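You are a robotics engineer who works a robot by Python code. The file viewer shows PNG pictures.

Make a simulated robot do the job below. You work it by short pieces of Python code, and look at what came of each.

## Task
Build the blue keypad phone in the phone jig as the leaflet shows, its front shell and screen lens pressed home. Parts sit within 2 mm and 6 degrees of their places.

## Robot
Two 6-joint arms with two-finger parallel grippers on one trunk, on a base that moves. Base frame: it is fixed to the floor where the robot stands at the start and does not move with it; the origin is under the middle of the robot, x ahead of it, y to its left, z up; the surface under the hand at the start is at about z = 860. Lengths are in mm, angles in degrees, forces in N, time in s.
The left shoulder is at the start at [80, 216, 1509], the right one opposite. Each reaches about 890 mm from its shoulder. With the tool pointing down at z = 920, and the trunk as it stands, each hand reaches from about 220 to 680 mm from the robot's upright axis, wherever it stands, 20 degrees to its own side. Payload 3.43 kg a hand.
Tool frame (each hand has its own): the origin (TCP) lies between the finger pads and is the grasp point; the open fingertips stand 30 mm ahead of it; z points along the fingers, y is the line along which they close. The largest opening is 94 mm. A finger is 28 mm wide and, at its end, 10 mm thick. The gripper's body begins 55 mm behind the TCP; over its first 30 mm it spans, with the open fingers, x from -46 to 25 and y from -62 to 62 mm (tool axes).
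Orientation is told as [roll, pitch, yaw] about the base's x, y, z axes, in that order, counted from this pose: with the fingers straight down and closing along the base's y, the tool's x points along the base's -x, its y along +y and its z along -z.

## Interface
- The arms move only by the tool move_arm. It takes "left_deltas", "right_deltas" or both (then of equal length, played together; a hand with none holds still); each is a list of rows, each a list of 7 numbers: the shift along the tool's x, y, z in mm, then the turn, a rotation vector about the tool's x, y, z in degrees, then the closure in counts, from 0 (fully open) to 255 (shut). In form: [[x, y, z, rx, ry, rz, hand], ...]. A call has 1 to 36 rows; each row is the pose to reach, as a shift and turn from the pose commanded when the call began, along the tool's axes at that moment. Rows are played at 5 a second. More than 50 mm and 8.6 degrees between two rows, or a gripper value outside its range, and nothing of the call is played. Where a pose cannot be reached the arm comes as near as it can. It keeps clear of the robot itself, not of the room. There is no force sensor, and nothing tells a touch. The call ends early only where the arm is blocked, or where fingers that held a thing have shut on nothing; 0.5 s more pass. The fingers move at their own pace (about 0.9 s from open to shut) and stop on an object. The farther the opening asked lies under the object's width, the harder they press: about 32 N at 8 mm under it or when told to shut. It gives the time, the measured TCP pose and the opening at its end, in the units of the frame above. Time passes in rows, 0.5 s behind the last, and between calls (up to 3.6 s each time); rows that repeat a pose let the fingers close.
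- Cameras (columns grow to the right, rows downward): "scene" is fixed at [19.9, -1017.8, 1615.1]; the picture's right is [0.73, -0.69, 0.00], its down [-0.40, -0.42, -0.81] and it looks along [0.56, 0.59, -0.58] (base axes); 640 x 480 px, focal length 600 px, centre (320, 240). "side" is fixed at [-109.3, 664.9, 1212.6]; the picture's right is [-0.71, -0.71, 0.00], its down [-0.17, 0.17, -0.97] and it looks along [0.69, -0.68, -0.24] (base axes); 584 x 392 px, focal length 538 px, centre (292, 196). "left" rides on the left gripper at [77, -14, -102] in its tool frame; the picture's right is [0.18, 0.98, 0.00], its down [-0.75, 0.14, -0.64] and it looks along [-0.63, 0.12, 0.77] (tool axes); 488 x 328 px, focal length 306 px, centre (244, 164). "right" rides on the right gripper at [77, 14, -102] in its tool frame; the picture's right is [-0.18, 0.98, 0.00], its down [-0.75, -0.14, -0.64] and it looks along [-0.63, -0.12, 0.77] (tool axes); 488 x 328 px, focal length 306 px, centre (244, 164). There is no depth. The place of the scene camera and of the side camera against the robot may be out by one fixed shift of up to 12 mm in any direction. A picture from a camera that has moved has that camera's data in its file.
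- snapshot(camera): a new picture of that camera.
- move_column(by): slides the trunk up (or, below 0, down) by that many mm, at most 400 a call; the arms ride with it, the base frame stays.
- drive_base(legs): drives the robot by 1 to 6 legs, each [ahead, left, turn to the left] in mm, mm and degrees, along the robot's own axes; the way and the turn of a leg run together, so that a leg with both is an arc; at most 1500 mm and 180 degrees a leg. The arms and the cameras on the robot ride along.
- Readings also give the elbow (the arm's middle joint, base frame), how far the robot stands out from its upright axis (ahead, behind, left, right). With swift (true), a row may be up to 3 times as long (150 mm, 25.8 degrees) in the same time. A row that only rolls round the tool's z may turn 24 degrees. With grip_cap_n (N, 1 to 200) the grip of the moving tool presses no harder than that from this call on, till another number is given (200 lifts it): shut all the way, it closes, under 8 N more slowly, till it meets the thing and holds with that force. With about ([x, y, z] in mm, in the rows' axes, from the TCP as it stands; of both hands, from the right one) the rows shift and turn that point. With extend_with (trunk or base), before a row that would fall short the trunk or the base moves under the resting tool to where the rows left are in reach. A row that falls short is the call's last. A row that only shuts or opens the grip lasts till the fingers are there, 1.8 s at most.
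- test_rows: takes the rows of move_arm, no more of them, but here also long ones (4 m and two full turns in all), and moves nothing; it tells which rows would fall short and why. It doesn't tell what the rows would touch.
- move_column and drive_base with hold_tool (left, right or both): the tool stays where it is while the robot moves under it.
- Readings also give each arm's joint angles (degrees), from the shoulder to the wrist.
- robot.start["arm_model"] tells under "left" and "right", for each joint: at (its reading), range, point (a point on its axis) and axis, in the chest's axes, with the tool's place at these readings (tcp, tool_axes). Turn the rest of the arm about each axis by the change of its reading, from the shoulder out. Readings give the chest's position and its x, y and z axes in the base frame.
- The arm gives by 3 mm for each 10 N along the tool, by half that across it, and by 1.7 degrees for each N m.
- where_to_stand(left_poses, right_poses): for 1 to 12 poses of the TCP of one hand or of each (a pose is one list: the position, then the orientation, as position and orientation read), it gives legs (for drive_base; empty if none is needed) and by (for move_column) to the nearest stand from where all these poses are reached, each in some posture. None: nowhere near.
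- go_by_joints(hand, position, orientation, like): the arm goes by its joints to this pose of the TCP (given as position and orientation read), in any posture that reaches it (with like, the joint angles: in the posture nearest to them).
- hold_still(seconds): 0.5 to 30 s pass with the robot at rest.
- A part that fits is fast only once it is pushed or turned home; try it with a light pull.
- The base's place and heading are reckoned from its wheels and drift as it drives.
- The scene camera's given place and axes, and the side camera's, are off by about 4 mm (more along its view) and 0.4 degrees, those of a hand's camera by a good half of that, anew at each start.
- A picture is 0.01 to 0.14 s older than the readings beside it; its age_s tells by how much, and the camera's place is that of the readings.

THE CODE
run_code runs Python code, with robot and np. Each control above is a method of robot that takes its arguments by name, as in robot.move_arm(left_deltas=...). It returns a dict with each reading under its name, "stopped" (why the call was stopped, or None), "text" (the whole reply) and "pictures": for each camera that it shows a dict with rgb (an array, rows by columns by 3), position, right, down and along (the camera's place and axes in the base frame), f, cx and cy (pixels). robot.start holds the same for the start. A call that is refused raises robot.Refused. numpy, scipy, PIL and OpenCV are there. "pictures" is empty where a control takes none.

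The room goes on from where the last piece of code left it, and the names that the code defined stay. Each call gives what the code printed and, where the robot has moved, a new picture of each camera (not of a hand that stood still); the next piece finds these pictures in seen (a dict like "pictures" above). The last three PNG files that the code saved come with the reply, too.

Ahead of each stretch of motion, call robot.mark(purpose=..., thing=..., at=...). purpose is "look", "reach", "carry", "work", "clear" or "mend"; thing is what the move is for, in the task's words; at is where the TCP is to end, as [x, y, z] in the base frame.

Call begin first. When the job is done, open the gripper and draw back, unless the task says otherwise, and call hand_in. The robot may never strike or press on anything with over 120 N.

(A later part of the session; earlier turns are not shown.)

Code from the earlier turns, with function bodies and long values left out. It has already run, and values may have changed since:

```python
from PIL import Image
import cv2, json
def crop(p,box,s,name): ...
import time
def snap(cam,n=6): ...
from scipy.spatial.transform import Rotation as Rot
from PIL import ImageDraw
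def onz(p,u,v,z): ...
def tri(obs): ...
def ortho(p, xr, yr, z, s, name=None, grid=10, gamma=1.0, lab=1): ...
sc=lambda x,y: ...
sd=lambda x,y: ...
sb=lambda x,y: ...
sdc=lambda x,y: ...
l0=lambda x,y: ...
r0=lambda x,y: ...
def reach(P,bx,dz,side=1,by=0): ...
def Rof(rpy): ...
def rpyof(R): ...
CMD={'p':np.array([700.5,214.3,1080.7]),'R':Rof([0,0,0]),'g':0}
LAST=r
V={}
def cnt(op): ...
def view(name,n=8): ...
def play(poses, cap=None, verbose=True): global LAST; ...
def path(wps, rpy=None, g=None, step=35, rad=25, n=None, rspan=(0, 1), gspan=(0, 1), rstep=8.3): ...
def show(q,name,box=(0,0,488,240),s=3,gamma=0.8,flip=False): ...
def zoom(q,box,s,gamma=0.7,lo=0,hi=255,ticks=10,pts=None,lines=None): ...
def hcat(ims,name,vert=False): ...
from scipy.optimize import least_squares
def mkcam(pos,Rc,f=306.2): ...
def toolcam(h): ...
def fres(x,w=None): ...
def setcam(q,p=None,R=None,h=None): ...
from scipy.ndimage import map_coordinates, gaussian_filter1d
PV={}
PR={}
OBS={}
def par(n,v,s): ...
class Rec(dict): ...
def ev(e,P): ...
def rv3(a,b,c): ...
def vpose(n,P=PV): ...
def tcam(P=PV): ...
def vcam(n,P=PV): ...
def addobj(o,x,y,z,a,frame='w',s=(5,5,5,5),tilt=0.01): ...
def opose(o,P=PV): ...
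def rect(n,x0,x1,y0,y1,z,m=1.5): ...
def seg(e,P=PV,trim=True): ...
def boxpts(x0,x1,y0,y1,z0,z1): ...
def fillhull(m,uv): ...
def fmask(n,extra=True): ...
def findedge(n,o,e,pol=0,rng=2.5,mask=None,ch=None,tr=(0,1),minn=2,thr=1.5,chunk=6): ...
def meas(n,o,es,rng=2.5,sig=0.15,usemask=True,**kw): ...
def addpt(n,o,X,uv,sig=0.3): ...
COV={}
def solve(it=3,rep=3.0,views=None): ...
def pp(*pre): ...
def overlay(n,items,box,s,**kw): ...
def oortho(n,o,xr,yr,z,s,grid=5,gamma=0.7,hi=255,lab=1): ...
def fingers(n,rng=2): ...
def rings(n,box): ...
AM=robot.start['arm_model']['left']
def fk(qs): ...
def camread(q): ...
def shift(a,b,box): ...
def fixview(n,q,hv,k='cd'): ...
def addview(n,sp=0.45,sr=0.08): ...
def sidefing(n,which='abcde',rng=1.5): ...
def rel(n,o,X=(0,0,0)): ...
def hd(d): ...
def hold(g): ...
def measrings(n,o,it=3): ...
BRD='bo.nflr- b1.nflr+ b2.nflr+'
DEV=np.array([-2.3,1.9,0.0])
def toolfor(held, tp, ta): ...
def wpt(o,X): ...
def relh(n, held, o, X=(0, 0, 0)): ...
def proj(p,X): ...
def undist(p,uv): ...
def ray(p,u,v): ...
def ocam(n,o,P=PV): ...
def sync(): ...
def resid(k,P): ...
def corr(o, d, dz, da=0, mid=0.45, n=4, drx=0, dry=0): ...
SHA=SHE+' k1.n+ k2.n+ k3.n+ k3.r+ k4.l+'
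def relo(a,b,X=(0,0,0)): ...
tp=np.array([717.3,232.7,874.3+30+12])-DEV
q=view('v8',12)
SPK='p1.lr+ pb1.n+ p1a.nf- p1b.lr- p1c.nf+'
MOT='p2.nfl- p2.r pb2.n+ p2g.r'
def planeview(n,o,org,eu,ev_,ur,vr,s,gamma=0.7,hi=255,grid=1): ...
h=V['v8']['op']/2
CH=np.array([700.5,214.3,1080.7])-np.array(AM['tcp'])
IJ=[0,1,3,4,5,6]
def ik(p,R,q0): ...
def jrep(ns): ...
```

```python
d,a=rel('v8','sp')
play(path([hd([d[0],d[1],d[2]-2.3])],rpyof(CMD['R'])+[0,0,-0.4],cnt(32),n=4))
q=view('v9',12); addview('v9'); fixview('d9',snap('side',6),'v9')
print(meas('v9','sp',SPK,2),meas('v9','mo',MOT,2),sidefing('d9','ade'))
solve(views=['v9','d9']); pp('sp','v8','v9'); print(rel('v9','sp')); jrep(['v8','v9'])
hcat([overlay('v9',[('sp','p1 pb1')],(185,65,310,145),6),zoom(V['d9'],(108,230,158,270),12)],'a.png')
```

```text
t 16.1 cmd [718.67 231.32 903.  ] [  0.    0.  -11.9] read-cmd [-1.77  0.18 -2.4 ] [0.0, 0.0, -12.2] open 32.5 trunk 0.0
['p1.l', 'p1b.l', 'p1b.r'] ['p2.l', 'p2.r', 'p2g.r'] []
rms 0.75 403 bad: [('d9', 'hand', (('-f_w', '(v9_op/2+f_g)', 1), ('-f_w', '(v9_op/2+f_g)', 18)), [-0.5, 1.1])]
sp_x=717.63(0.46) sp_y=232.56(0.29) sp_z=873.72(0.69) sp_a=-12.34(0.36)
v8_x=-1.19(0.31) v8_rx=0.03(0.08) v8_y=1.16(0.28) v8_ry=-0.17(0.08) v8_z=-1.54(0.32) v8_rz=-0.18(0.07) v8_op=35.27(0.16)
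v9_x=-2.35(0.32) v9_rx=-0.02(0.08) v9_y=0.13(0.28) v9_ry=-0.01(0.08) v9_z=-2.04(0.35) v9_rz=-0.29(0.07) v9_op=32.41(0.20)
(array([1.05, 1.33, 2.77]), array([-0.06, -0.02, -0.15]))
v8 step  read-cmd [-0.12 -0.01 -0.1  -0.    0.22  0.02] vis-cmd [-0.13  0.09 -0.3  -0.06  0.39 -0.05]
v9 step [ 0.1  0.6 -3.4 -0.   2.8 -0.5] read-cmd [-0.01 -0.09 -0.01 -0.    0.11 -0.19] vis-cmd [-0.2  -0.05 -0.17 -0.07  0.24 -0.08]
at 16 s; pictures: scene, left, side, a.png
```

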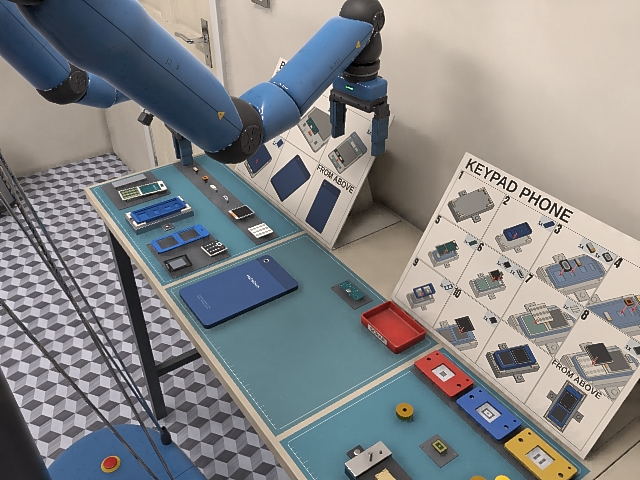

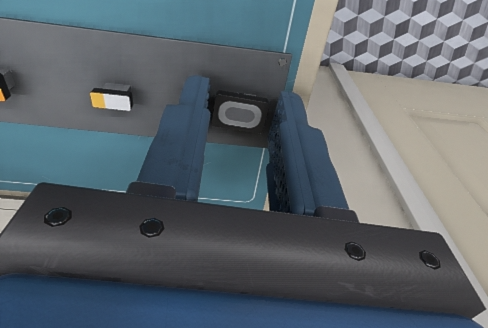

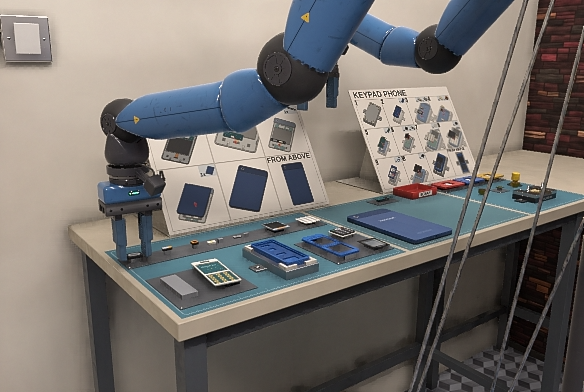

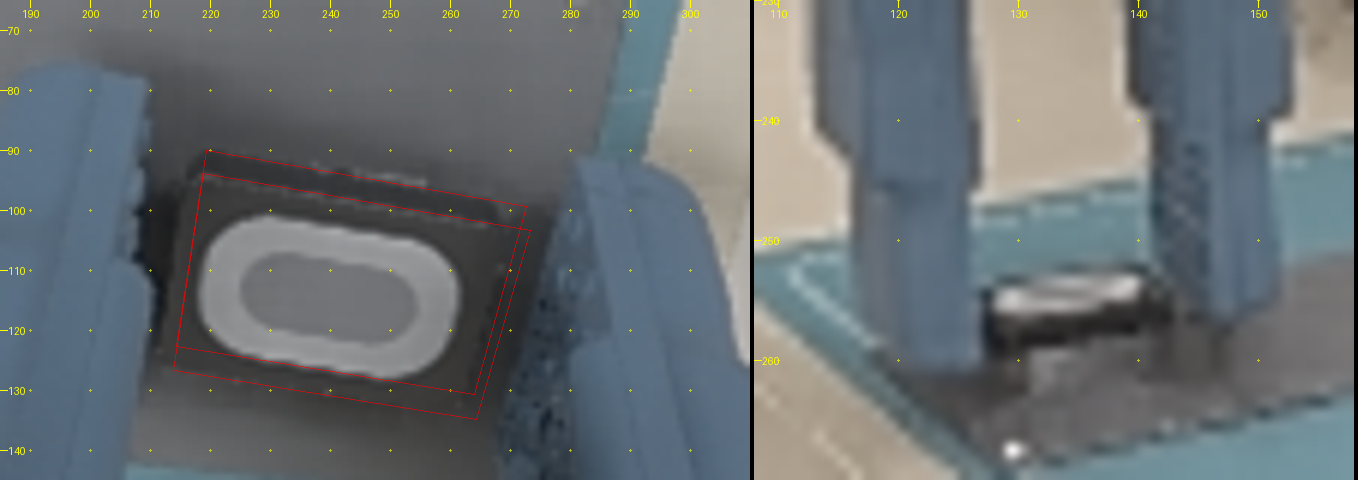

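```python
for k in PR:
    if k[0]=='v' and k[-2:] in('_x','_y','_z'): PR[k]=(PR[k][0],0.7)
_addview=addview
def addview(n): _addview(n,0.7,0.08)
def track(n,items,rngs=(4,2,1.3),rep=3.0):
    for i,r in enumerate(rngs):
        ms=[]
        for o,e in items: ms.append(measrings(n,o) if e=='rings' else meas(n,o,e,r))
        solve(2,rep=rep if i==len(rngs)-1 else 0,views=[n])
    return ms
OBS.pop(('d9', 'hand', (('-f_w', '(v9_op/2+f_g)', 1), ('-f_w', '(v9_op/2+f_g)', 18))))
t0=time.time(); print(track('v9',[('sp',SPK),('mo',MOT)])); sidefing('d9','ade'); solve(); print(time.time()-t0)
pp('sp','mo','P1','P2','v8','v9'); print(rel('v9','sp'))
def relsig(f):
    # value and sigma of a function of the parameters
    v0=np.array(f()); names=list(COV['ix']); J=np.zeros((len(v0),len(names)))
    for j,n in enumerate(names):
        v=PV[n]; PV[n]=v+1e-3; J[:,j]=(np.array(f())-v0)/1e-3; PV[n]=v
    return np.sqrt(np.diag(J@COV['C']@J.T))
print(relsig(lambda:rel('v9','sp')[0]))
hcat([overlay('v9',[('sp','p1 pb1')],(205,80,285,140),8)],'a.png')
```

```text
rms 0.74 404 bad: []
[['p1.l', 'p1.r', 'p1b.l', 'p1b.r'], []]
rms 0.74 405 bad: [('v1', 'b0', 'b1.r', [0.6, 0.4]), ('v2', 'b0', 'bo.l', [0.6, 0.6]), ('v2', 'b0', 'b1.r', [0.9, 0.8]), ('v3', 'b0', 'bo.l', [0.7, 0.6]), ('v3', 'b0', 'b1.r', [1.0, 0.9])]
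1.9422378540039062
sp_x=717.59(0.57) sp_y=232.05(0.41) sp_z=873.96(0.75) sp_a=-12.30(0.36)
mo_x=708.66(0.56) mo_y=171.51(0.48) mo_z=874.30(0.81) mo_a=-8.48(0.39)
P1_l=9.19(0.30) P1_w=13.04(0.08) P1_H=3.97(0.58) P1_a=6.63(0.06) P1_b=10.44(0.08) P1_c=3.65(0.05) P1_d=7.20(2.00)
P2_l=3.95(0.04) P2_w=8.87(0.06) P2_H=4.52(0.15) P2_g=-2.95(0.07)
v8_x=-1.18(0.44) v8_rx=0.01(0.08) v8_y=0.67(0.40) v8_ry=-0.16(0.08) v8_z=-1.40(0.41) v8_rz=-0.17(0.07) v8_op=35.24(0.16)
v9_x=-2.12(0.45) v9_rx=-0.01(0.08) v9_y=1.12(0.41) v9_ry=-0.01(0.08) v9_z=-1.72(0.46) v9_rz=-0.31(0.07) v9_op=32.50(0.19)
(array([ 1.11, -0.2 ,  2.67]), array([-0.08, -0.02, -0.09]))
[0.4  0.19 0.69]
at 16 s; pictures: a.png
```

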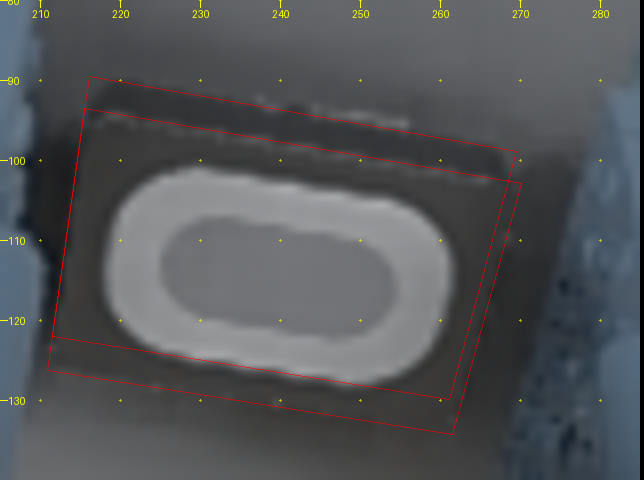

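```python
src4=r'''
def meascurve(n,o,items,rng=1.5,sig=0.3,mask=None):
    # items: (xexpr,yexpr,zexpr,nx,ny,pol): points on a curve with their normals
    q=V[n]; c=ocam(n,o); lum=q['f32'].mean(2); ds=np.arange(-rng-1.5,rng+1.51,0.125); cnt_=0
    for X,Y,Z,nx,ny,pol in items:
        e=((f'{X}+{ny:.4f}',f'{Y}-{nx:.4f}',Z),(f'{X}-{ny:.4f}',f'{Y}+{nx:.4f}',Z)); a,b=proj(c,seg(e)); m=(a+b)/2; t=(b-a)/np.linalg.norm(b-a); nn=np.array([-t[1],t[0]])
        if (proj(c,seg(e)[0]+[nx,ny,0])-a)@nn<0: nn=-nn
        OBS.pop((n,o,e),None)
        if not(5<m[0]<483 and 5<m[1]<323) or (mask is not None and mask[int(m[1]),int(m[0])]): continue
        G=m+np.linspace(-1.2,1.2,5)[:,None,None]*t+ds[None,:,None]*nn
        pr=cv2.remap(lum,(G[...,0]-.5).astype(np.float32),(G[...,1]-.5).astype(np.float32),cv2.INTER_CUBIC).mean(0); gm=pol*gaussian_filter1d(pr,4,order=1)*8
        ok=np.where((gm[1:-1]>gm[:-2])&(gm[1:-1]>=gm[2:])&(abs(ds[1:-1])<=rng)&(gm[1:-1]>1.5))[0]+1
        if not len(ok): continue
        j=ok[np.argmax(gm[ok])]; d=ds[j]+0.125*.5*(gm[j-1]-gm[j+1])/(gm[j-1]-2*gm[j]+gm[j+1])
        OBS[(n,o,e)]=('e',np.array([m+d*nn]*2),sig*1.41); cnt_+=1
    return cnt_
'''
open('fit4.py','w').write(src4); exec(src4)
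OV=[]
for r_,w_,pol in(('P1_a','P1_b',-1),('P1_c','P1_d',1)):
    for sy in(1,-1):
        for th in np.radians([-60,-30,0,30,60]):
            OV.append((f'{r_}*{np.sin(th):.4f}',f'{sy}*({w_}-{r_}+{r_}*{np.cos(th):.4f})',0,np.sin(th),sy*np.cos(th),pol))
for k in list(OBS):
    if isinstance(k[2],str) and k[2].startswith('p1b'): del OBS[k]
SPK='p1.lr+ pb1.n+ p1a.nf- p1c.nf+'
for n in('v0','v8','v9'): print(meascurve(n,'sp',OV))
solve(rep=0); par('P1_l',9,0.05); solve(rep=0)
print(meas('d9','sp','pb1.n+',1.3,0.2,usemask=False),meas('d9','mo','pb2.n+ p2.n-',1.3,0.25,usemask=False))
solve(views=['v0','v8','v9','d9']); pp('sp','mo','P1','P2','v0','v8','v9'); print(rel('v9','sp'),relsig(lambda:rel('v9','sp')[0]))
m=fmask('v9'); a=V['v9']['rgb'].copy(); a[m>0]//=2; Image.fromarray(a).save('a.png')
```

```text
20
20
20
[] []
rms 0.73 466 bad: []
sp_x=717.46(0.50) sp_y=232.15(0.40) sp_z=874.15(0.51) sp_a=-12.32(0.31)
mo_x=708.72(0.51) mo_y=171.44(0.44) mo_z=874.07(0.56) mo_a=-8.50(0.39)
P1_l=9.01(0.05) P1_w=13.02(0.06) P1_H=4.31(0.15) P1_a=6.67(0.05) P1_b=10.82(0.06) P1_c=3.63(0.05) P1_d=7.23(0.05)
P2_l=3.96(0.04) P2_w=8.88(0.05) P2_H=4.51(0.14) P2_g=-2.95(0.07)
v0_x=0.08(0.55) v0_rx=0.09(0.08) v0_y=-0.35(0.45) v0_ry=0.16(0.08) v0_z=-0.84(0.60) v0_rz=-0.15(0.07) v0_op=93.94(0.16)
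v8_x=-1.24(0.43) v8_rx=0.01(0.07) v8_y=0.76(0.39) v8_ry=-0.16(0.08) v8_z=-1.29(0.37) v8_rz=-0.18(0.06) v8_op=35.23(0.16)
v9_x=-2.13(0.44) v9_rx=0.00(0.07) v9_y=1.15(0.39) v9_ry=-0.01(0.08) v9_z=-1.76(0.38) v9_rz=-0.33(0.07) v9_op=32.49(0.19)
(array([ 0.97, -0.15,  2.91]), array([-0.09, -0.01, -0.09])) [0.23 0.07 0.39]
at 16 s; pictures: a.png
```

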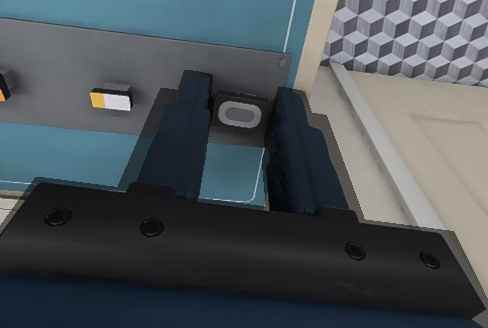

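```python
p=hd([0.3,-0.1,1.1])
play([(p,CMD['R'],cnt(29)),(p,CMD['R'],255)],cap=8)
q=view('v10',12); addview('v10'); fixview('d10',snap('side',6),'v10')
addobj('sp1',0.7,0,1.8,0,'t',tilt=0.5)
print(track('v10',[('sp1','pb1.n+ p1a.nf- p1c.nf+'),('mo',MOT)])); meascurve('v10','sp1',OV); sidefing('d10','ae'); solve(views=['v10'])
pp('sp1','v9','v10'); print(rel('v10','sp')); jrep(['v9','v10'])
hcat([overlay('v10',[('sp1','p1 pb1')],(195,70,300,140),7),zoom(V['d10'],(108,230,158,270),12)],'a.png')
```

```text
t 17.2 cmd [718.94 231.16 904.1 ] [  0.    0.  -11.9] read-cmd [-1.34  1.54 -0.3 ] [0.0, -0.1, -12.3] open 25.7 trunk 0.0
rms 0.72 477 bad: []
[[], []]
rms 0.72 499 bad: []
sp1_x=0.69(0.38) sp1_y=0.06(0.09) sp1_z=1.01(0.66) sp1_a=0.24(0.58) sp1_rx=0.02(0.48) sp1_ry=-0.13(0.46)
v9_x=-2.15(0.39) v9_rx=-0.00(0.07) v9_y=1.02(0.35) v9_ry=-0.01(0.08) v9_z=-1.83(0.36) v9_rz=-0.33(0.07) v9_op=32.49(0.19)
v10_x=-1.86(0.40) v10_rx=-0.04(0.08) v10_y=1.47(0.38) v10_ry=-0.06(0.08) v10_z=-0.52(0.45) v10_rz=-0.40(0.08) v10_op=25.71(0.20)
(array([ 0.49, -0.54,  0.44]), array([-0.05,  0.05, -0.02]))
v9 step  read-cmd [-0.01 -0.09 -0.01 -0.    0.11 -0.19] vis-cmd [-0.11  0.02 -0.24 -0.08  0.26 -0.2 ]
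v10 step [-0.  -0.   0.2  0.  -0.2  0. ] read-cmd [ 0.02 -0.07  0.05 -0.   -0.07 -0.22] vis-cmd [-0.05  0.01  0.02 -0.02  0.04 -0.34]
at 17 s; pictures: scene, left, side, a.png
```

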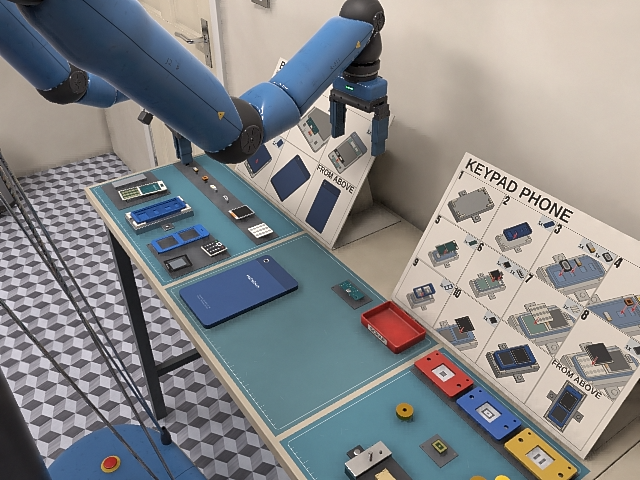

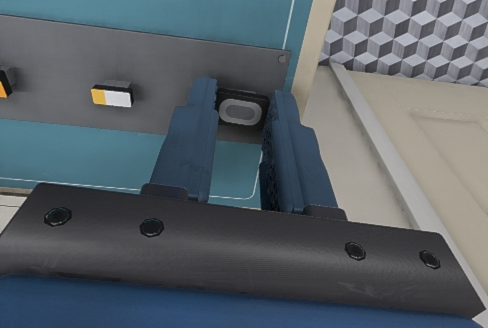

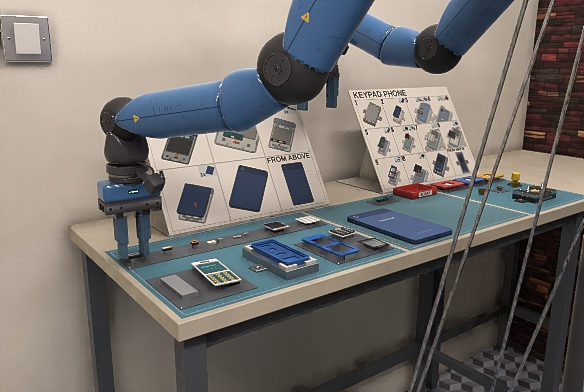

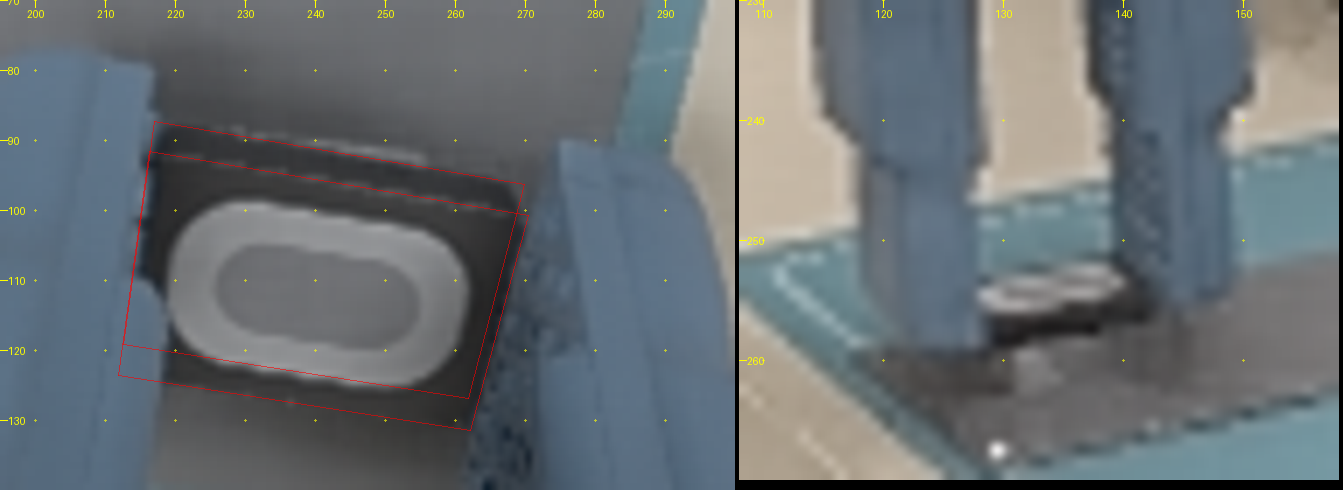

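```python
LINK=[]
def pocket(i,dz=0): return wpt('sh',(PV['K%d_x'%i],0,-PV['S_d2']+dz))
par('sp1_z',0.55,0.35); solve(rep=0)
p,yaw=toolfor('sp1',pocket(1,4.7+5.5),PV['sh_a']); yaw=PV['sh_a']+0.15; print(p,yaw)
robot.mark(purpose="carry",thing="loudspeaker",at=[round(float(x),1) for x in p-[0,0,4.5]])
p=p-[-3.5,2.0,-0.6]
play(path([CMD['p']+[0,0,35],p+[0,0,22],p],[0,0,yaw],step=40,rad=20,rspan=(.2,.8)))
q=view('v11',12); addview('v11'); fixview('d11',snap('side',6),'v11'); q['occ']=[('sp1',(-9,9,-13,13,-4.5,0))]
print(track('v11',[('sh',SHA),('b0','rings'),('b0',BRD)],(3,1.5,1.2))); print(shift(V['v10'],q,(220,98,262,126)))
print(relh('v11','sp1','sh',(0,0,-4.4)),PV['K1_x']); pp('v11')
overlay('v11',[('sp1','p1 pb1'),('sh','so k1 k2 k3')],(130,20,380,220),5,ticks=50).save('a.png')
```

```text
[497.82  61.4  919.32] -8.347999831401534
t 20.0 cmd [501.32  59.4  919.92] [ 0.    0.   -8.35] read-cmd [-2.62  2.8   0.18] [0.2, 0.1, -8.7] open 25.7 trunk 0.0
rms 0.72 534 bad: []
[['so.f', 'so.l', 'so.r', 'si.f', 'si.l', 'si2.f', 'sc.f', 'sf.f', 'k1.f', 'k1.l', 'k4.f', 'kb1.f', 'kb4.f', 'k2.n', 'k3.n', 'k3.r', 'k4.l'], 15, ['bo.f']]
(array([-0.54, -0.1 ], dtype=float32), 0.9781159541444513)
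(array([-35.84,   0.8 ,   1.68]), array([ 0.19, -0.2 , -0.05])) -36.15800590542453
v11_x=-2.95(0.30) v11_rx=0.08(0.05) v11_y=2.62(0.32) v11_ry=-0.04(0.06) v11_z=0.08(0.30) v11_rz=-0.42(0.05) v11_op=25.70(0.20)
at 20 s; pictures: scene, left, side, a.png
```

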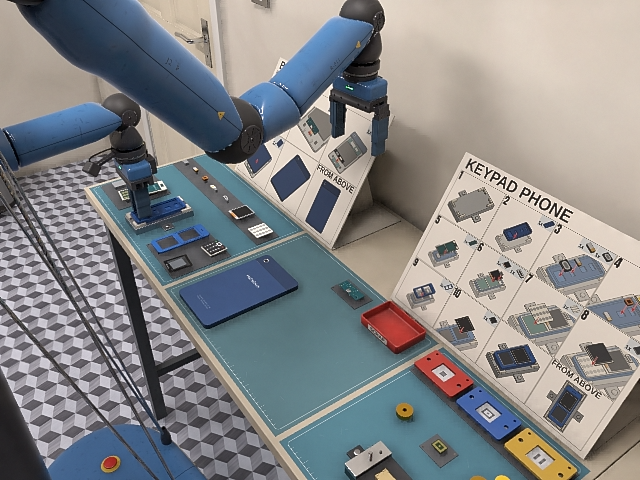

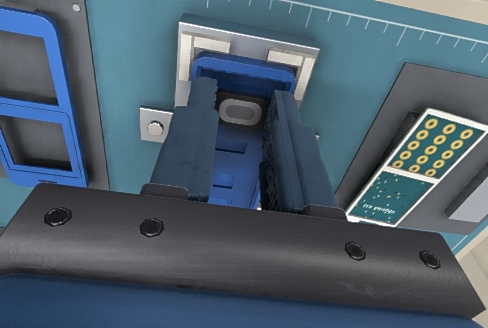

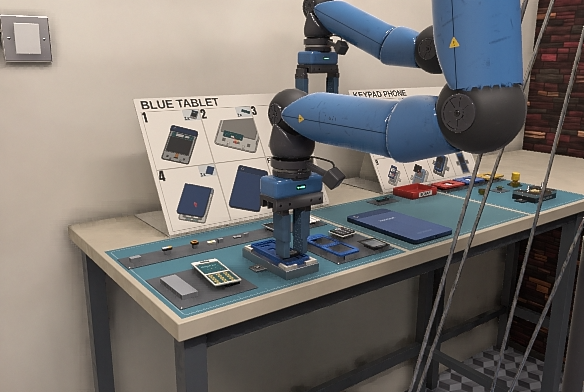

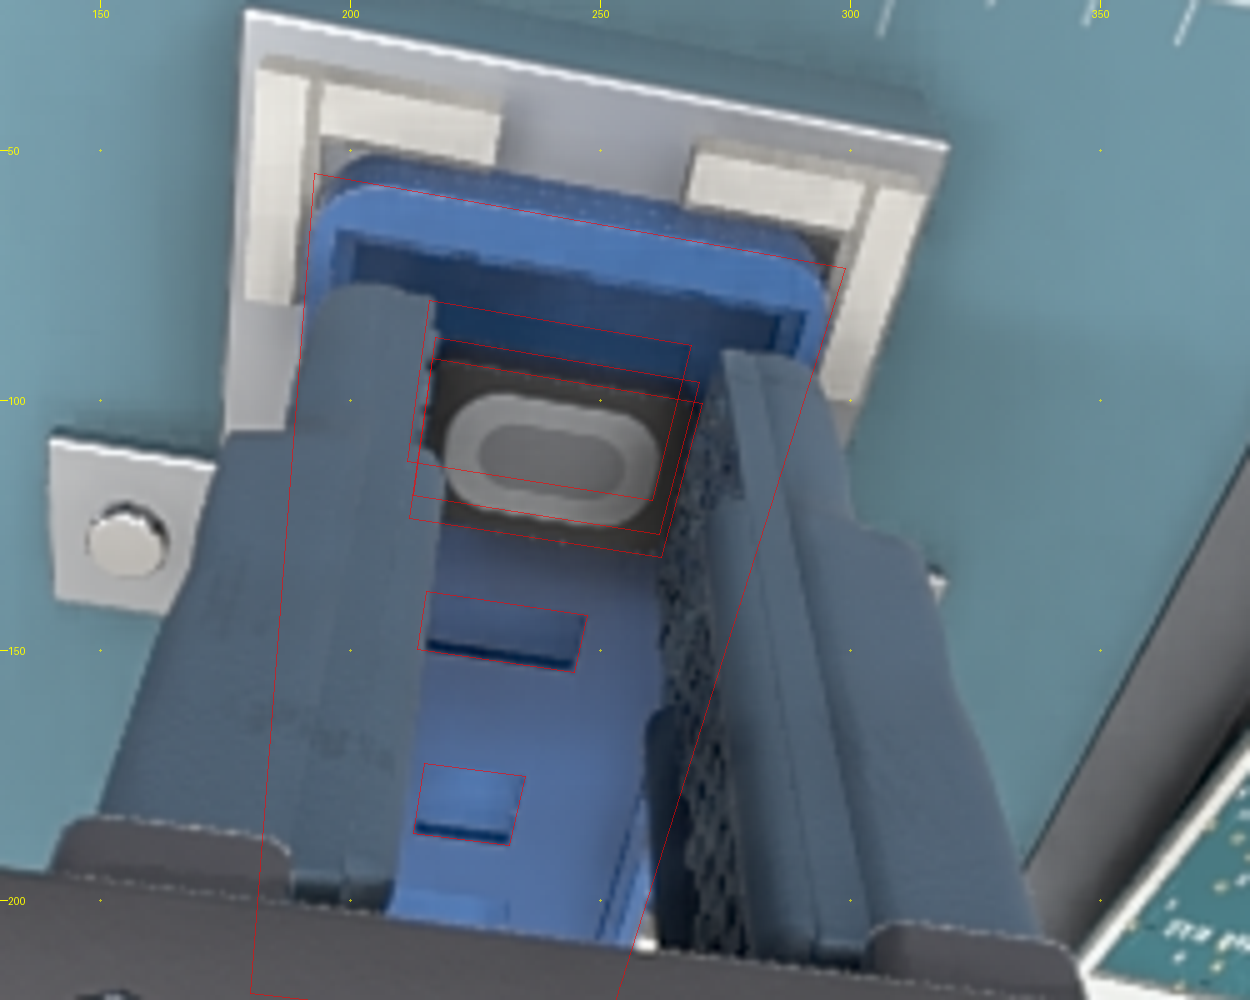

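```python
JIG='gnl.lf- gnr.rf- enl.r- enr.l-'
par('J_f',9,2)
meascurve('v11','sp1',OV); meas('v11','sp1','p1a.nf- p1c.nf+',1.2)
print(track('v11',[('jig',JIG),('sh','so.n-')],(2,1.2))); sidefing('d11','abd'); meas('d11','sh','so.r si.r+',1.0,0.25,usemask=False,tr=(0.5,1)); solve(views=['v11','d11'])
d,a=relh('v11','sp1','sh',(0,0,-4.4)); d[0]-=PV['K1_x']+0.08; print(d,a,relsig(lambda:relh('v11','sp1','sh',(0,0,-4.4))[0]-[PV['K1_x'],0,0])); pp('sp1','J','K1')
tip=d[2]+4.4-PV['sp1_z']
play(corr('sh',d,-(tip-0.7),0,n=4))
q=view('v12',12); addview('v12'); fixview('d12',snap('side',6),'v12'); q['occ']=[('sp1',(-9,9,-13,13,-4.5,0))]
track('v12',[('sh',SHA+' so.n-'),('b0','rings'),('b0',BRD),('jig',JIG)],(3,1.5,1.2)); meascurve('v12','sp1',OV); meas('v12','sp1','p1a.nf- p1c.nf+',1.2); solve(views=['v12'])
d,a=relh('v12','sp1','sh',(0,0,-4.4)); d[0]-=PV['K1_x']; print(d,a); pp('v11','v12'); jrep(['v10','v11','v12'])
overlay('v12',[('sp1','pb1'),('sh','k1 k2')],(180,50,320,165),7,ticks=50,hi=150).save('a.png')
```

```text
rms 0.73 563 bad: []
[['gnl.l', 'gnl.f'], []]
rms 0.73 567 bad: []
[0.38 0.69 1.57] [ 0.27 -0.28 -0.05] [0.24 0.09 0.4 ]
sp1_x=0.93(0.19) sp1_y=0.09(0.06) sp1_z=0.63(0.30) sp1_a=0.18(0.54) sp1_rx=0.05(0.47) sp1_ry=-0.27(0.43)
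J_h=5.22(0.23) J_h2=3.32(0.33) J_wt=26.73(0.13) J_wo=31.19(0.09) J_w=25.28(0.13) J_e=42.31(0.14) J_lo=64.61(0.25) J_l=58.62(0.43) J_L=67.86(0.41) J_W=33.32(0.10) J_H=15.52(0.42) J_f=9.14(0.09)
K1_x=-36.14(0.12) K1_l=9.27(0.03) K1_w=13.32(0.05) K1_d=2.30(0.09)
t 21.0 cmd [500.85  58.77 915.28] [ 0.    0.   -8.35] read-cmd [-2.65  2.03 -0.38] [0.2, 0.0, -8.7] open 25.7 trunk 0.0
rms 0.76 606 bad: [('v12', 'jig', 'gnl.l', [-0.9, -1.0])]
rms 0.76 630 bad: [('v12', 'jig', 'gnl.l', [-0.8, -0.9])]
[ 0.31 -0.01 -3.32] [ 0.29 -0.44 -0.1 ]
v11_x=-2.86(0.27) v11_rx=0.15(0.05) v11_y=2.37(0.28) v11_ry=-0.01(0.05) v11_z=0.01(0.26) v11_rz=-0.36(0.04) v11_op=25.69(0.20)
v12_x=-2.70(0.27) v12_rx=0.14(0.05) v12_y=2.33(0.28) v12_ry=-0.10(0.05) v12_z=-0.23(0.27) v12_rz=-0.35(0.04) v12_op=25.70(0.20)
v10 step  read-cmd [ 0.02 -0.07  0.05 -0.   -0.07 -0.22] vis-cmd [-0.04 -0.01  0.04  0.    0.05 -0.36]
v11 step [-21.7 -41.5  52.4   0.  -10.9  25.3] read-cmd [ 0.07 -0.18  0.31 -0.11 -0.12 -0.32] vis-cmd [-0.04 -0.11  0.22 -0.23 -0.08 -0.33]
v12 step [-0.2 -0.  -0.8  0.   0.8  0.1] read-cmd [ 0.12 -0.07  0.14 -0.11  0.04 -0.37] vis-cmd [-0.04 -0.14  0.19 -0.22  0.05 -0.31]
at 21 s; pictures: scene, left, side, a.png
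```

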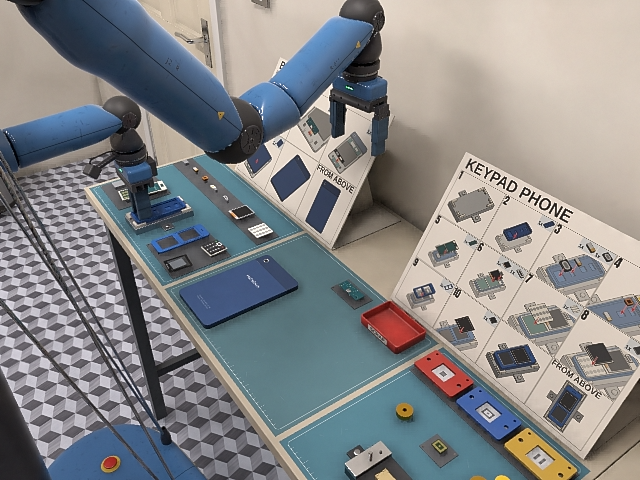

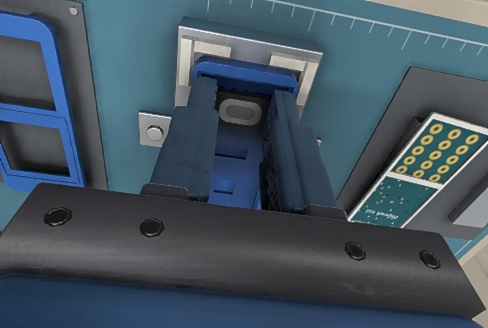

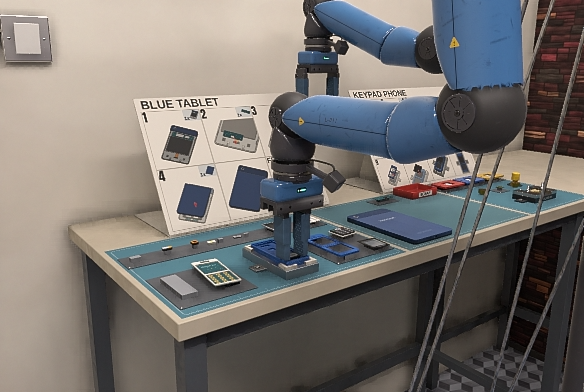

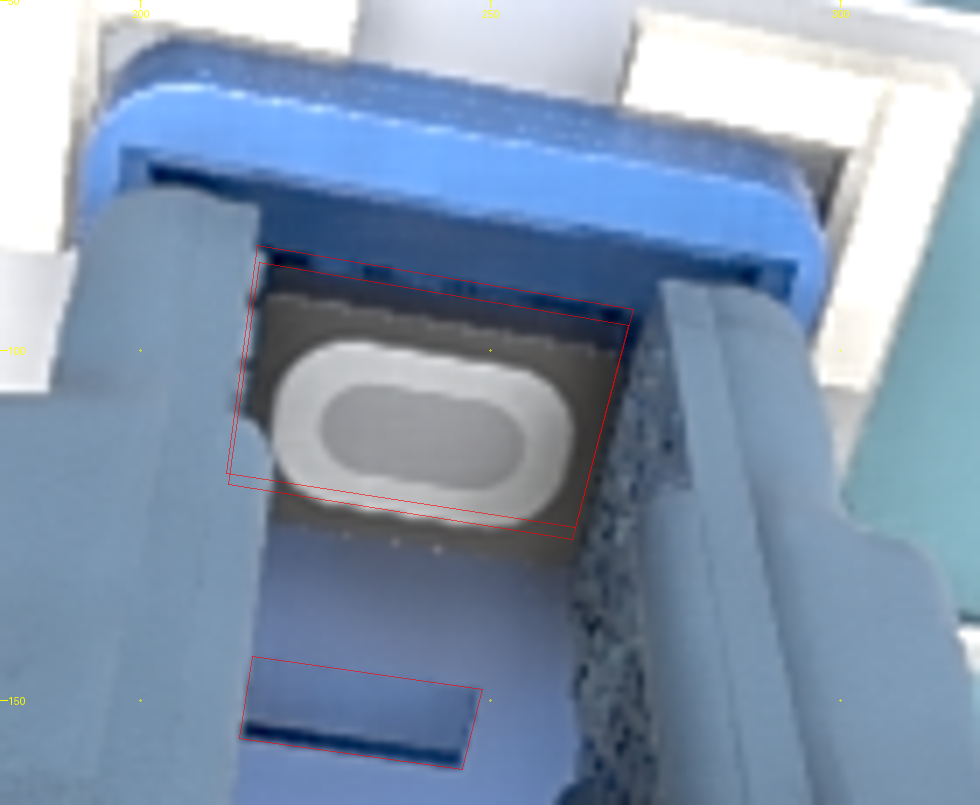

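```python
JIG='gnr.rf- enl.r- enr.l-'
for k in list(OBS):
    if k[0] in('v11','v12') and k[2] in('gnl.l','gnl.f'): del OBS[k]
def newview(side=False,n=10):
    k='v%d'%(1+max(int(x[1:]) for x in V if x[0]=='v')); view(k,n); addview(k)
    if side: fixview('d'+k[1:],snap('side',6),k)
    return k
play(corr('sh',[0.28,0],-0.25,0,n=1)[-1:])
n=newview(); V[n]['occ']=[('sp1',(-9,9,-13,13,-4.5,0))]
track(n,[('sh',SHA+' so.n-'),('b0','rings'),('b0',BRD),('jig',JIG)],(3,1.5,1.2)); meascurve(n,'sp1',OV); meas(n,'sp1','p1a.nf- p1c.nf+',1.2); solve(views=[n])
d,a=relh(n,'sp1','sh',(0,0,-4.4)); d[0]-=PV['K1_x']; print(n,d,a); pp('v12',n); jrep(['v12',n])
```

```text
t 21.2 cmd [500.57  58.81 915.22] [ 0.    0.   -8.35] read-cmd [-2.37  1.99 -0.22] [0.1, 0.0, -8.7] open 25.7 trunk 0.0
rms 0.75 667 bad: []
rms 0.76 691 bad: []
v13 [ 0.26  0.05 -3.21] [ 0.24 -0.49 -0.16]
v12_x=-2.69(0.25) v12_rx=0.12(0.05) v12_y=2.33(0.26) v12_ry=-0.09(0.05) v12_z=-0.22(0.25) v12_rz=-0.37(0.04) v12_op=25.70(0.20)
v13_x=-2.42(0.25) v13_rx=0.10(0.05) v13_y=2.31(0.26) v13_ry=-0.07(0.05) v13_z=-0.10(0.25) v13_rz=-0.37(0.04) v13_op=25.70(0.20)
v12 step  read-cmd [ 0.12 -0.07  0.14 -0.11  0.04 -0.37] vis-cmd [-0.02 -0.13  0.19 -0.19  0.05 -0.35]
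v13 step [ 0. -0.  0. -0.  0. -0.] read-cmd [ 0.11 -0.03  0.12 -0.01  0.02 -0.36] vis-cmd [-0.   -0.08  0.17 -0.17 -0.01 -0.37]
at 21 s; pictures: scene, side
```

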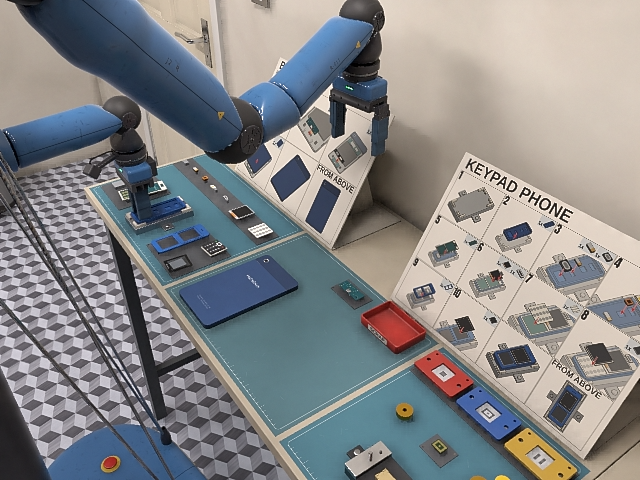

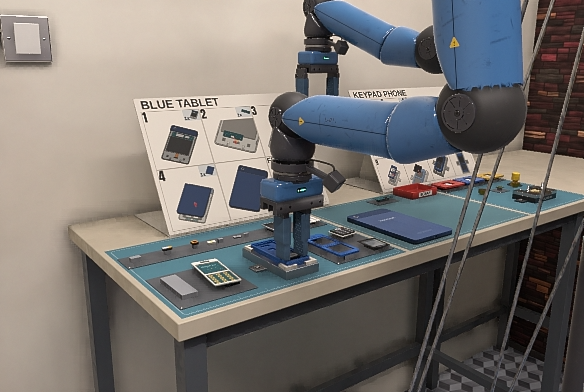

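```python
play(corr('sh',[0.3,0],-0.3,0,n=2))
n=newview(); V[n]['occ']=[('sp1',(-9,9,-13,13,-4.5,0))]
track(n,[('sh',SHA+' so.n-'),('b0','rings'),('b0',BRD),('jig',JIG)],(3,1.5,1.2),rep=0); meascurve(n,'sp1',OV); meas(n,'sp1','p1a.nf- p1c.nf+',1.2); solve(views=[n])
d,a=relh(n,'sp1','sh',(0,0,-4.4)); d[0]-=PV['K1_x']; print(n,d,a); pp('v13',n); jrep(['v13',n])
```

```text
t 21.7 cmd [500.27  58.86 914.92] [ 0.    0.   -8.35] read-cmd [-2.07  1.94  0.08] [0.1, 0.0, -8.7] open 25.7 trunk 0.0
rms 0.77 753 bad: []
v14 [ 0.26  0.07 -3.22] [ 0.23 -0.55 -0.19]
v13_x=-2.41(0.24) v13_rx=0.10(0.05) v13_y=2.28(0.25) v13_ry=-0.06(0.05) v13_z=-0.11(0.24) v13_rz=-0.38(0.04) v13_op=25.70(0.20)
v14_x=-2.10(0.24) v14_rx=0.10(0.05) v14_y=2.24(0.25) v14_ry=-0.05(0.05) v14_z=0.19(0.24) v14_rz=-0.38(0.04) v14_op=25.70(0.20)
v13 step  read-cmd [ 0.11 -0.03  0.12 -0.01  0.02 -0.36] vis-cmd [-0.   -0.08  0.17 -0.16 -0.   -0.38]
v14 step [ 0.  -0.  -0.  -0.   0.1 -0. ] read-cmd [ 0.1   0.01  0.14 -0.01 -0.04 -0.36] vis-cmd [-0.01 -0.03  0.18 -0.16 -0.07 -0.37]
at 22 s; pictures: scene, side
```

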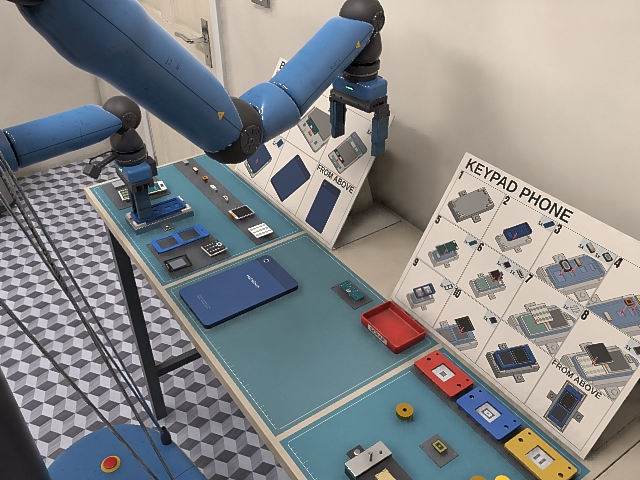

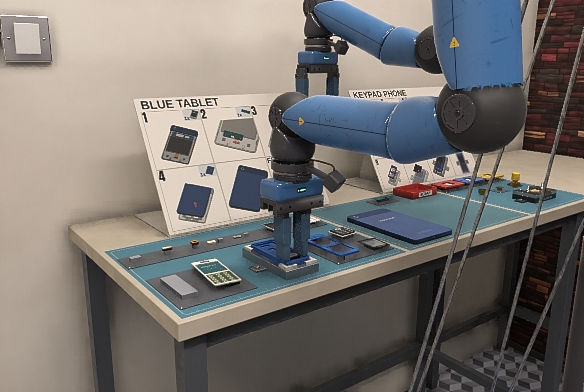

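```python
for k in list(OBS):
    if k[0]=='v13': del OBS[k]
play(hold(cnt(30.5)))
n=newview(True); addobj('sp2',*pocket(1,4.4-2.3),PV['sh_a'],tilt=6); V[n]['occ']=[]
track(n,[('sh','so.n- si.n+ k2.fl+ k3.fl+ kb2.f- kb3.f-'),('b0','rings'),('b0',BRD),('jig',JIG)],(3,1.5,1.2),rep=0)
track(n,[('sp2','p1a.nf- p1c.nf+')],(3,1.5),rep=0); meascurve(n,'sp2',OV); solve(views=[n])
print(relo('sp2','sh'),PV['K1_x']); pp('v14',n,'sp2')
hcat([overlay(n,[('sh','k1 k2')],(190,60,310,150),7,ticks=50,hi=170),zoom(V['d'+n[1:]],(262,235,312,275),12)],'a.png')
```

```text
t 22.3 cmd [500.27  58.86 914.92] [ 0.    0.   -8.35] read-cmd [-1.97  1.94 -0.02] [0.0, 0.0, -8.5] open 30.5 trunk 0.0
rms 0.78 751 bad: []
(array([-35.97,  -0.01,  -2.79]), array([ 0.04, -0.53,  0.03])) -36.12523015920278
v14_x=-2.10(0.24) v14_rx=0.09(0.05) v14_y=2.25(0.25) v14_ry=-0.05(0.05) v14_z=0.21(0.24) v14_rz=-0.39(0.04) v14_op=25.70(0.20)
v15_x=-2.04(0.24) v15_rx=0.05(0.05) v15_y=2.28(0.25) v15_ry=-0.08(0.05) v15_z=0.16(0.24) v15_rz=-0.05(0.04) v15_op=30.50(0.20)
sp2_x=499.11(0.61) sp2_y=61.05(0.27) sp2_z=881.74(1.01) sp2_a=-8.41(2.15) sp2_rx=0.04(2.32) sp2_ry=-0.52(1.29)
at 22 s; pictures: scene, left, side, a.png
```

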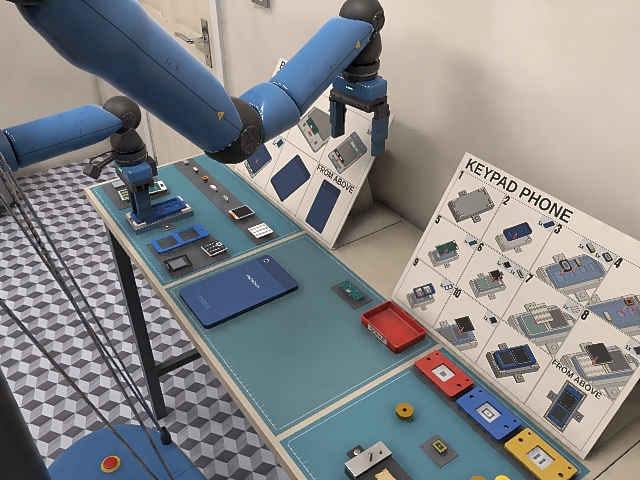

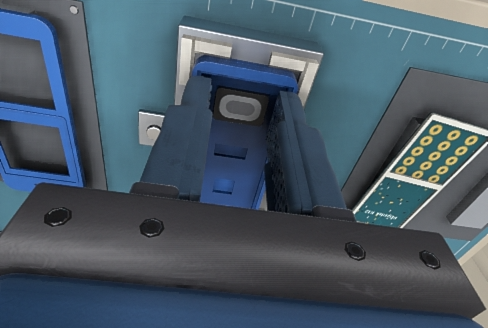

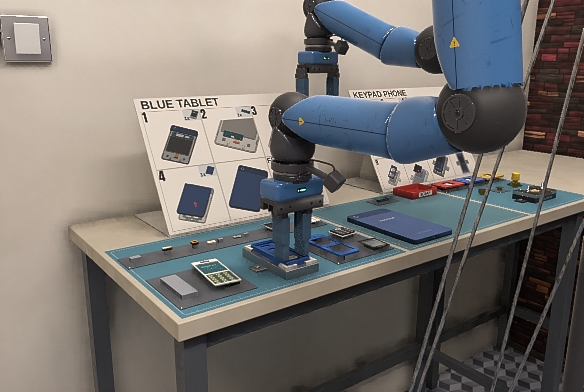

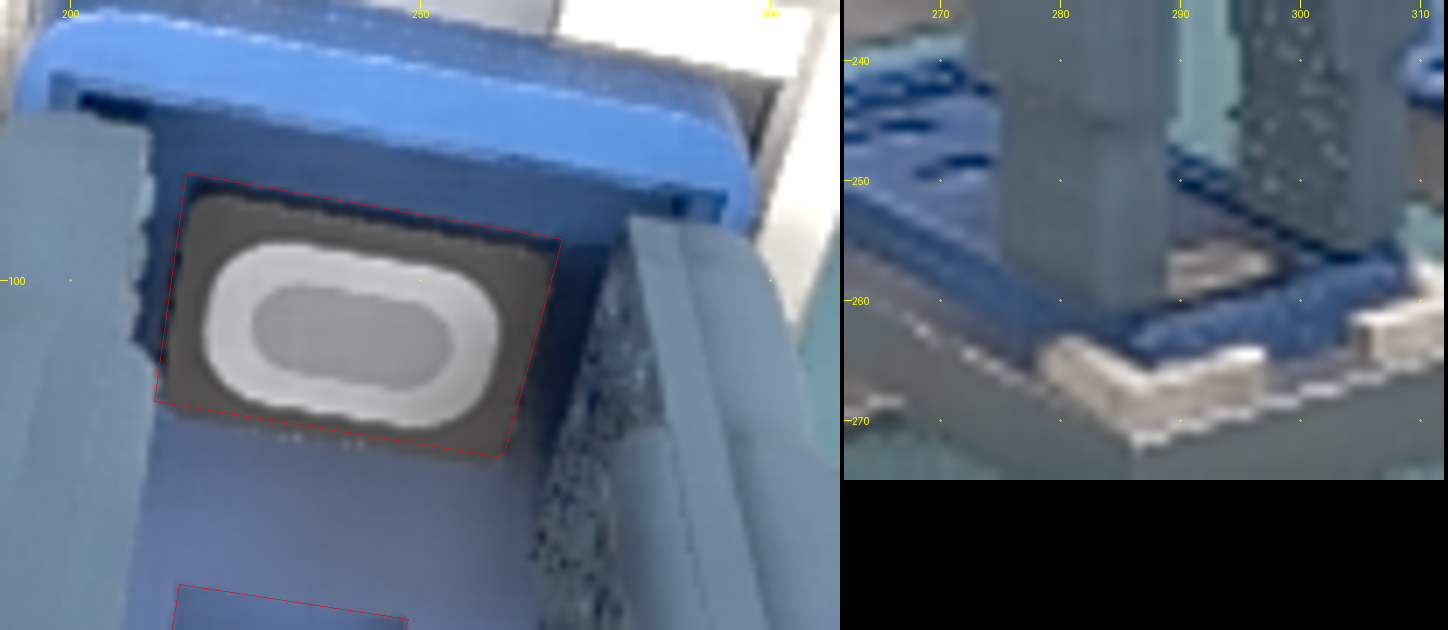

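```python
DF=np.array([-1.6,1.0,-1.3])
def rl(p): return [round(float(x),1) for x in p]
tp=wpt('mo',(0,0,30-1.4)); robot.mark(purpose="reach",thing="vibration motor",at=rl(tp)); tp=tp-DF
def arc(tp,yaw,g=None,up=30,down=28,slow=8,step=45):
    a=path([CMD['p']+[0,0,up],tp+[0,0,down],tp+[0,0,slow]],[0,0,yaw],g,step=step,rad=20,rspan=(.15,.85),gspan=(.25,.8))
    return a+[(tp+[0,0,slow*t],a[-1][1],a[-1][2]) for t in (0.4,0.1,0)] if slow else a
play(arc(tp,PV['mo_a']+0.15,cnt(25)))
n=newview(True)
CAM='p3.nflr pb3.n+ p3a.nflr+'
track(n,[('mo',MOT)]); print(n,rel(n,'mo')); pp(n)
show(V[n],'a.png',(0,20,330,160),4)
```

```text
t 25.1 cmd [710.32 170.24 903.72] [ 0.    0.   -8.38] read-cmd [-2.32  3.86 -0.62] [0.1, 0.2, -8.5] open 24.6 trunk 0.0
rms 0.78 756 bad: []
v16 (array([ 0.57, -1.64,  1.09]), array([-0.1 , -0.11, -0.11]))
v16_x=-1.89(0.41) v16_rx=0.05(0.08) v16_y=2.86(0.34) v16_ry=0.13(0.08) v16_z=-0.91(0.56) v16_rz=-0.08(0.08) v16_op=24.60(0.20)
at 25 s; pictures: scene, left, side, a.png
```

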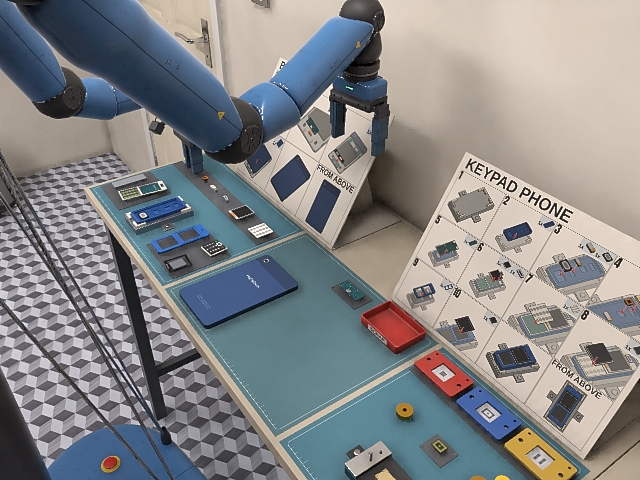

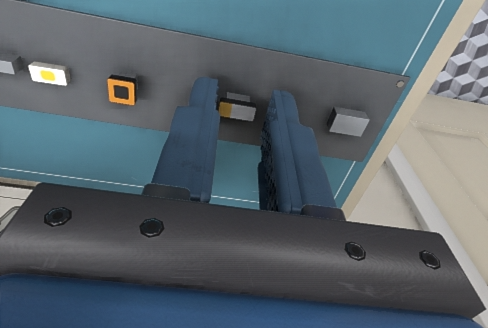

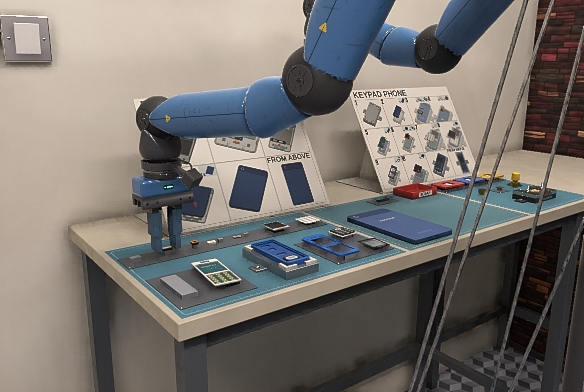

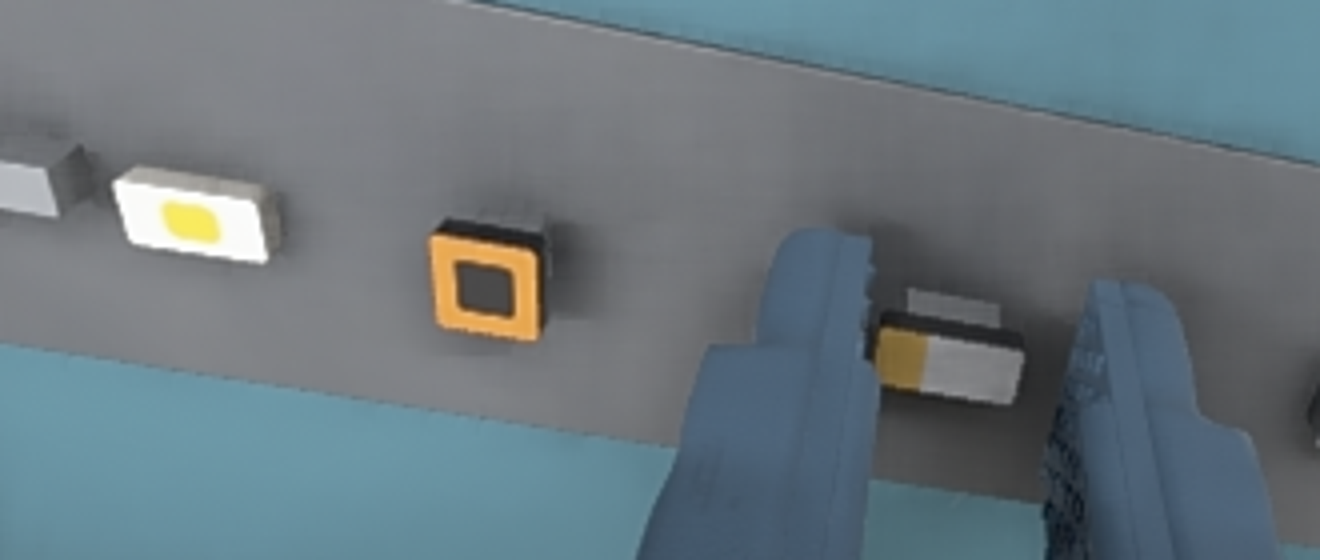

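```python
W=lambda n:ocam(n,'world')
for nm,obs in dict(pin=[('v0',282,15.5),('v8',282,47.7),('v16',400.7,84)]).items(): print(nm,tri([(W(n),u,v) for n,u,v in obs]))
c=W('v16'); pc=onz(c,121.2,92,874.1); pt=onz(c,47.8,75,865.8); print(pc,pt)
addobj('ca',*pc,-8); addobj('to',*pt,-8)
for k,v in dict(P4_l=4,P4_w=8,P4_H=4.5).items(): par(k,v,2)
rect('p4','-P4_l','P4_l','-P4_w','P4_w',0,1);rect('pb4','-P4_l','P4_l','-P4_w','P4_w','-P4_H',1.5)
addobj('st',700,117,861.5,-8.45)
hcat([oortho('v16','st',(-30,30),(-70,145),0,5.5,lab=2),oortho('v0','st',(-30,30),(-70,145),0,5.5,lab=2),hcat([oortho('v16','ca',(-10,10),(-12,12),0,14),oortho('v16','to',(-10,10),(-25,15),0,14,gamma=1.3)],None)],'a.png',True)
```

```text
pin (array([696.73, 253.06, 861.76]), [array([ 0.1, -0.6]), array([0.4, 0.9]), array([-0.4,  0.1])])
[700.14 117.13 874.1 ] [696.93  80.67 865.8 ]
at 25 s; pictures: a.png
```

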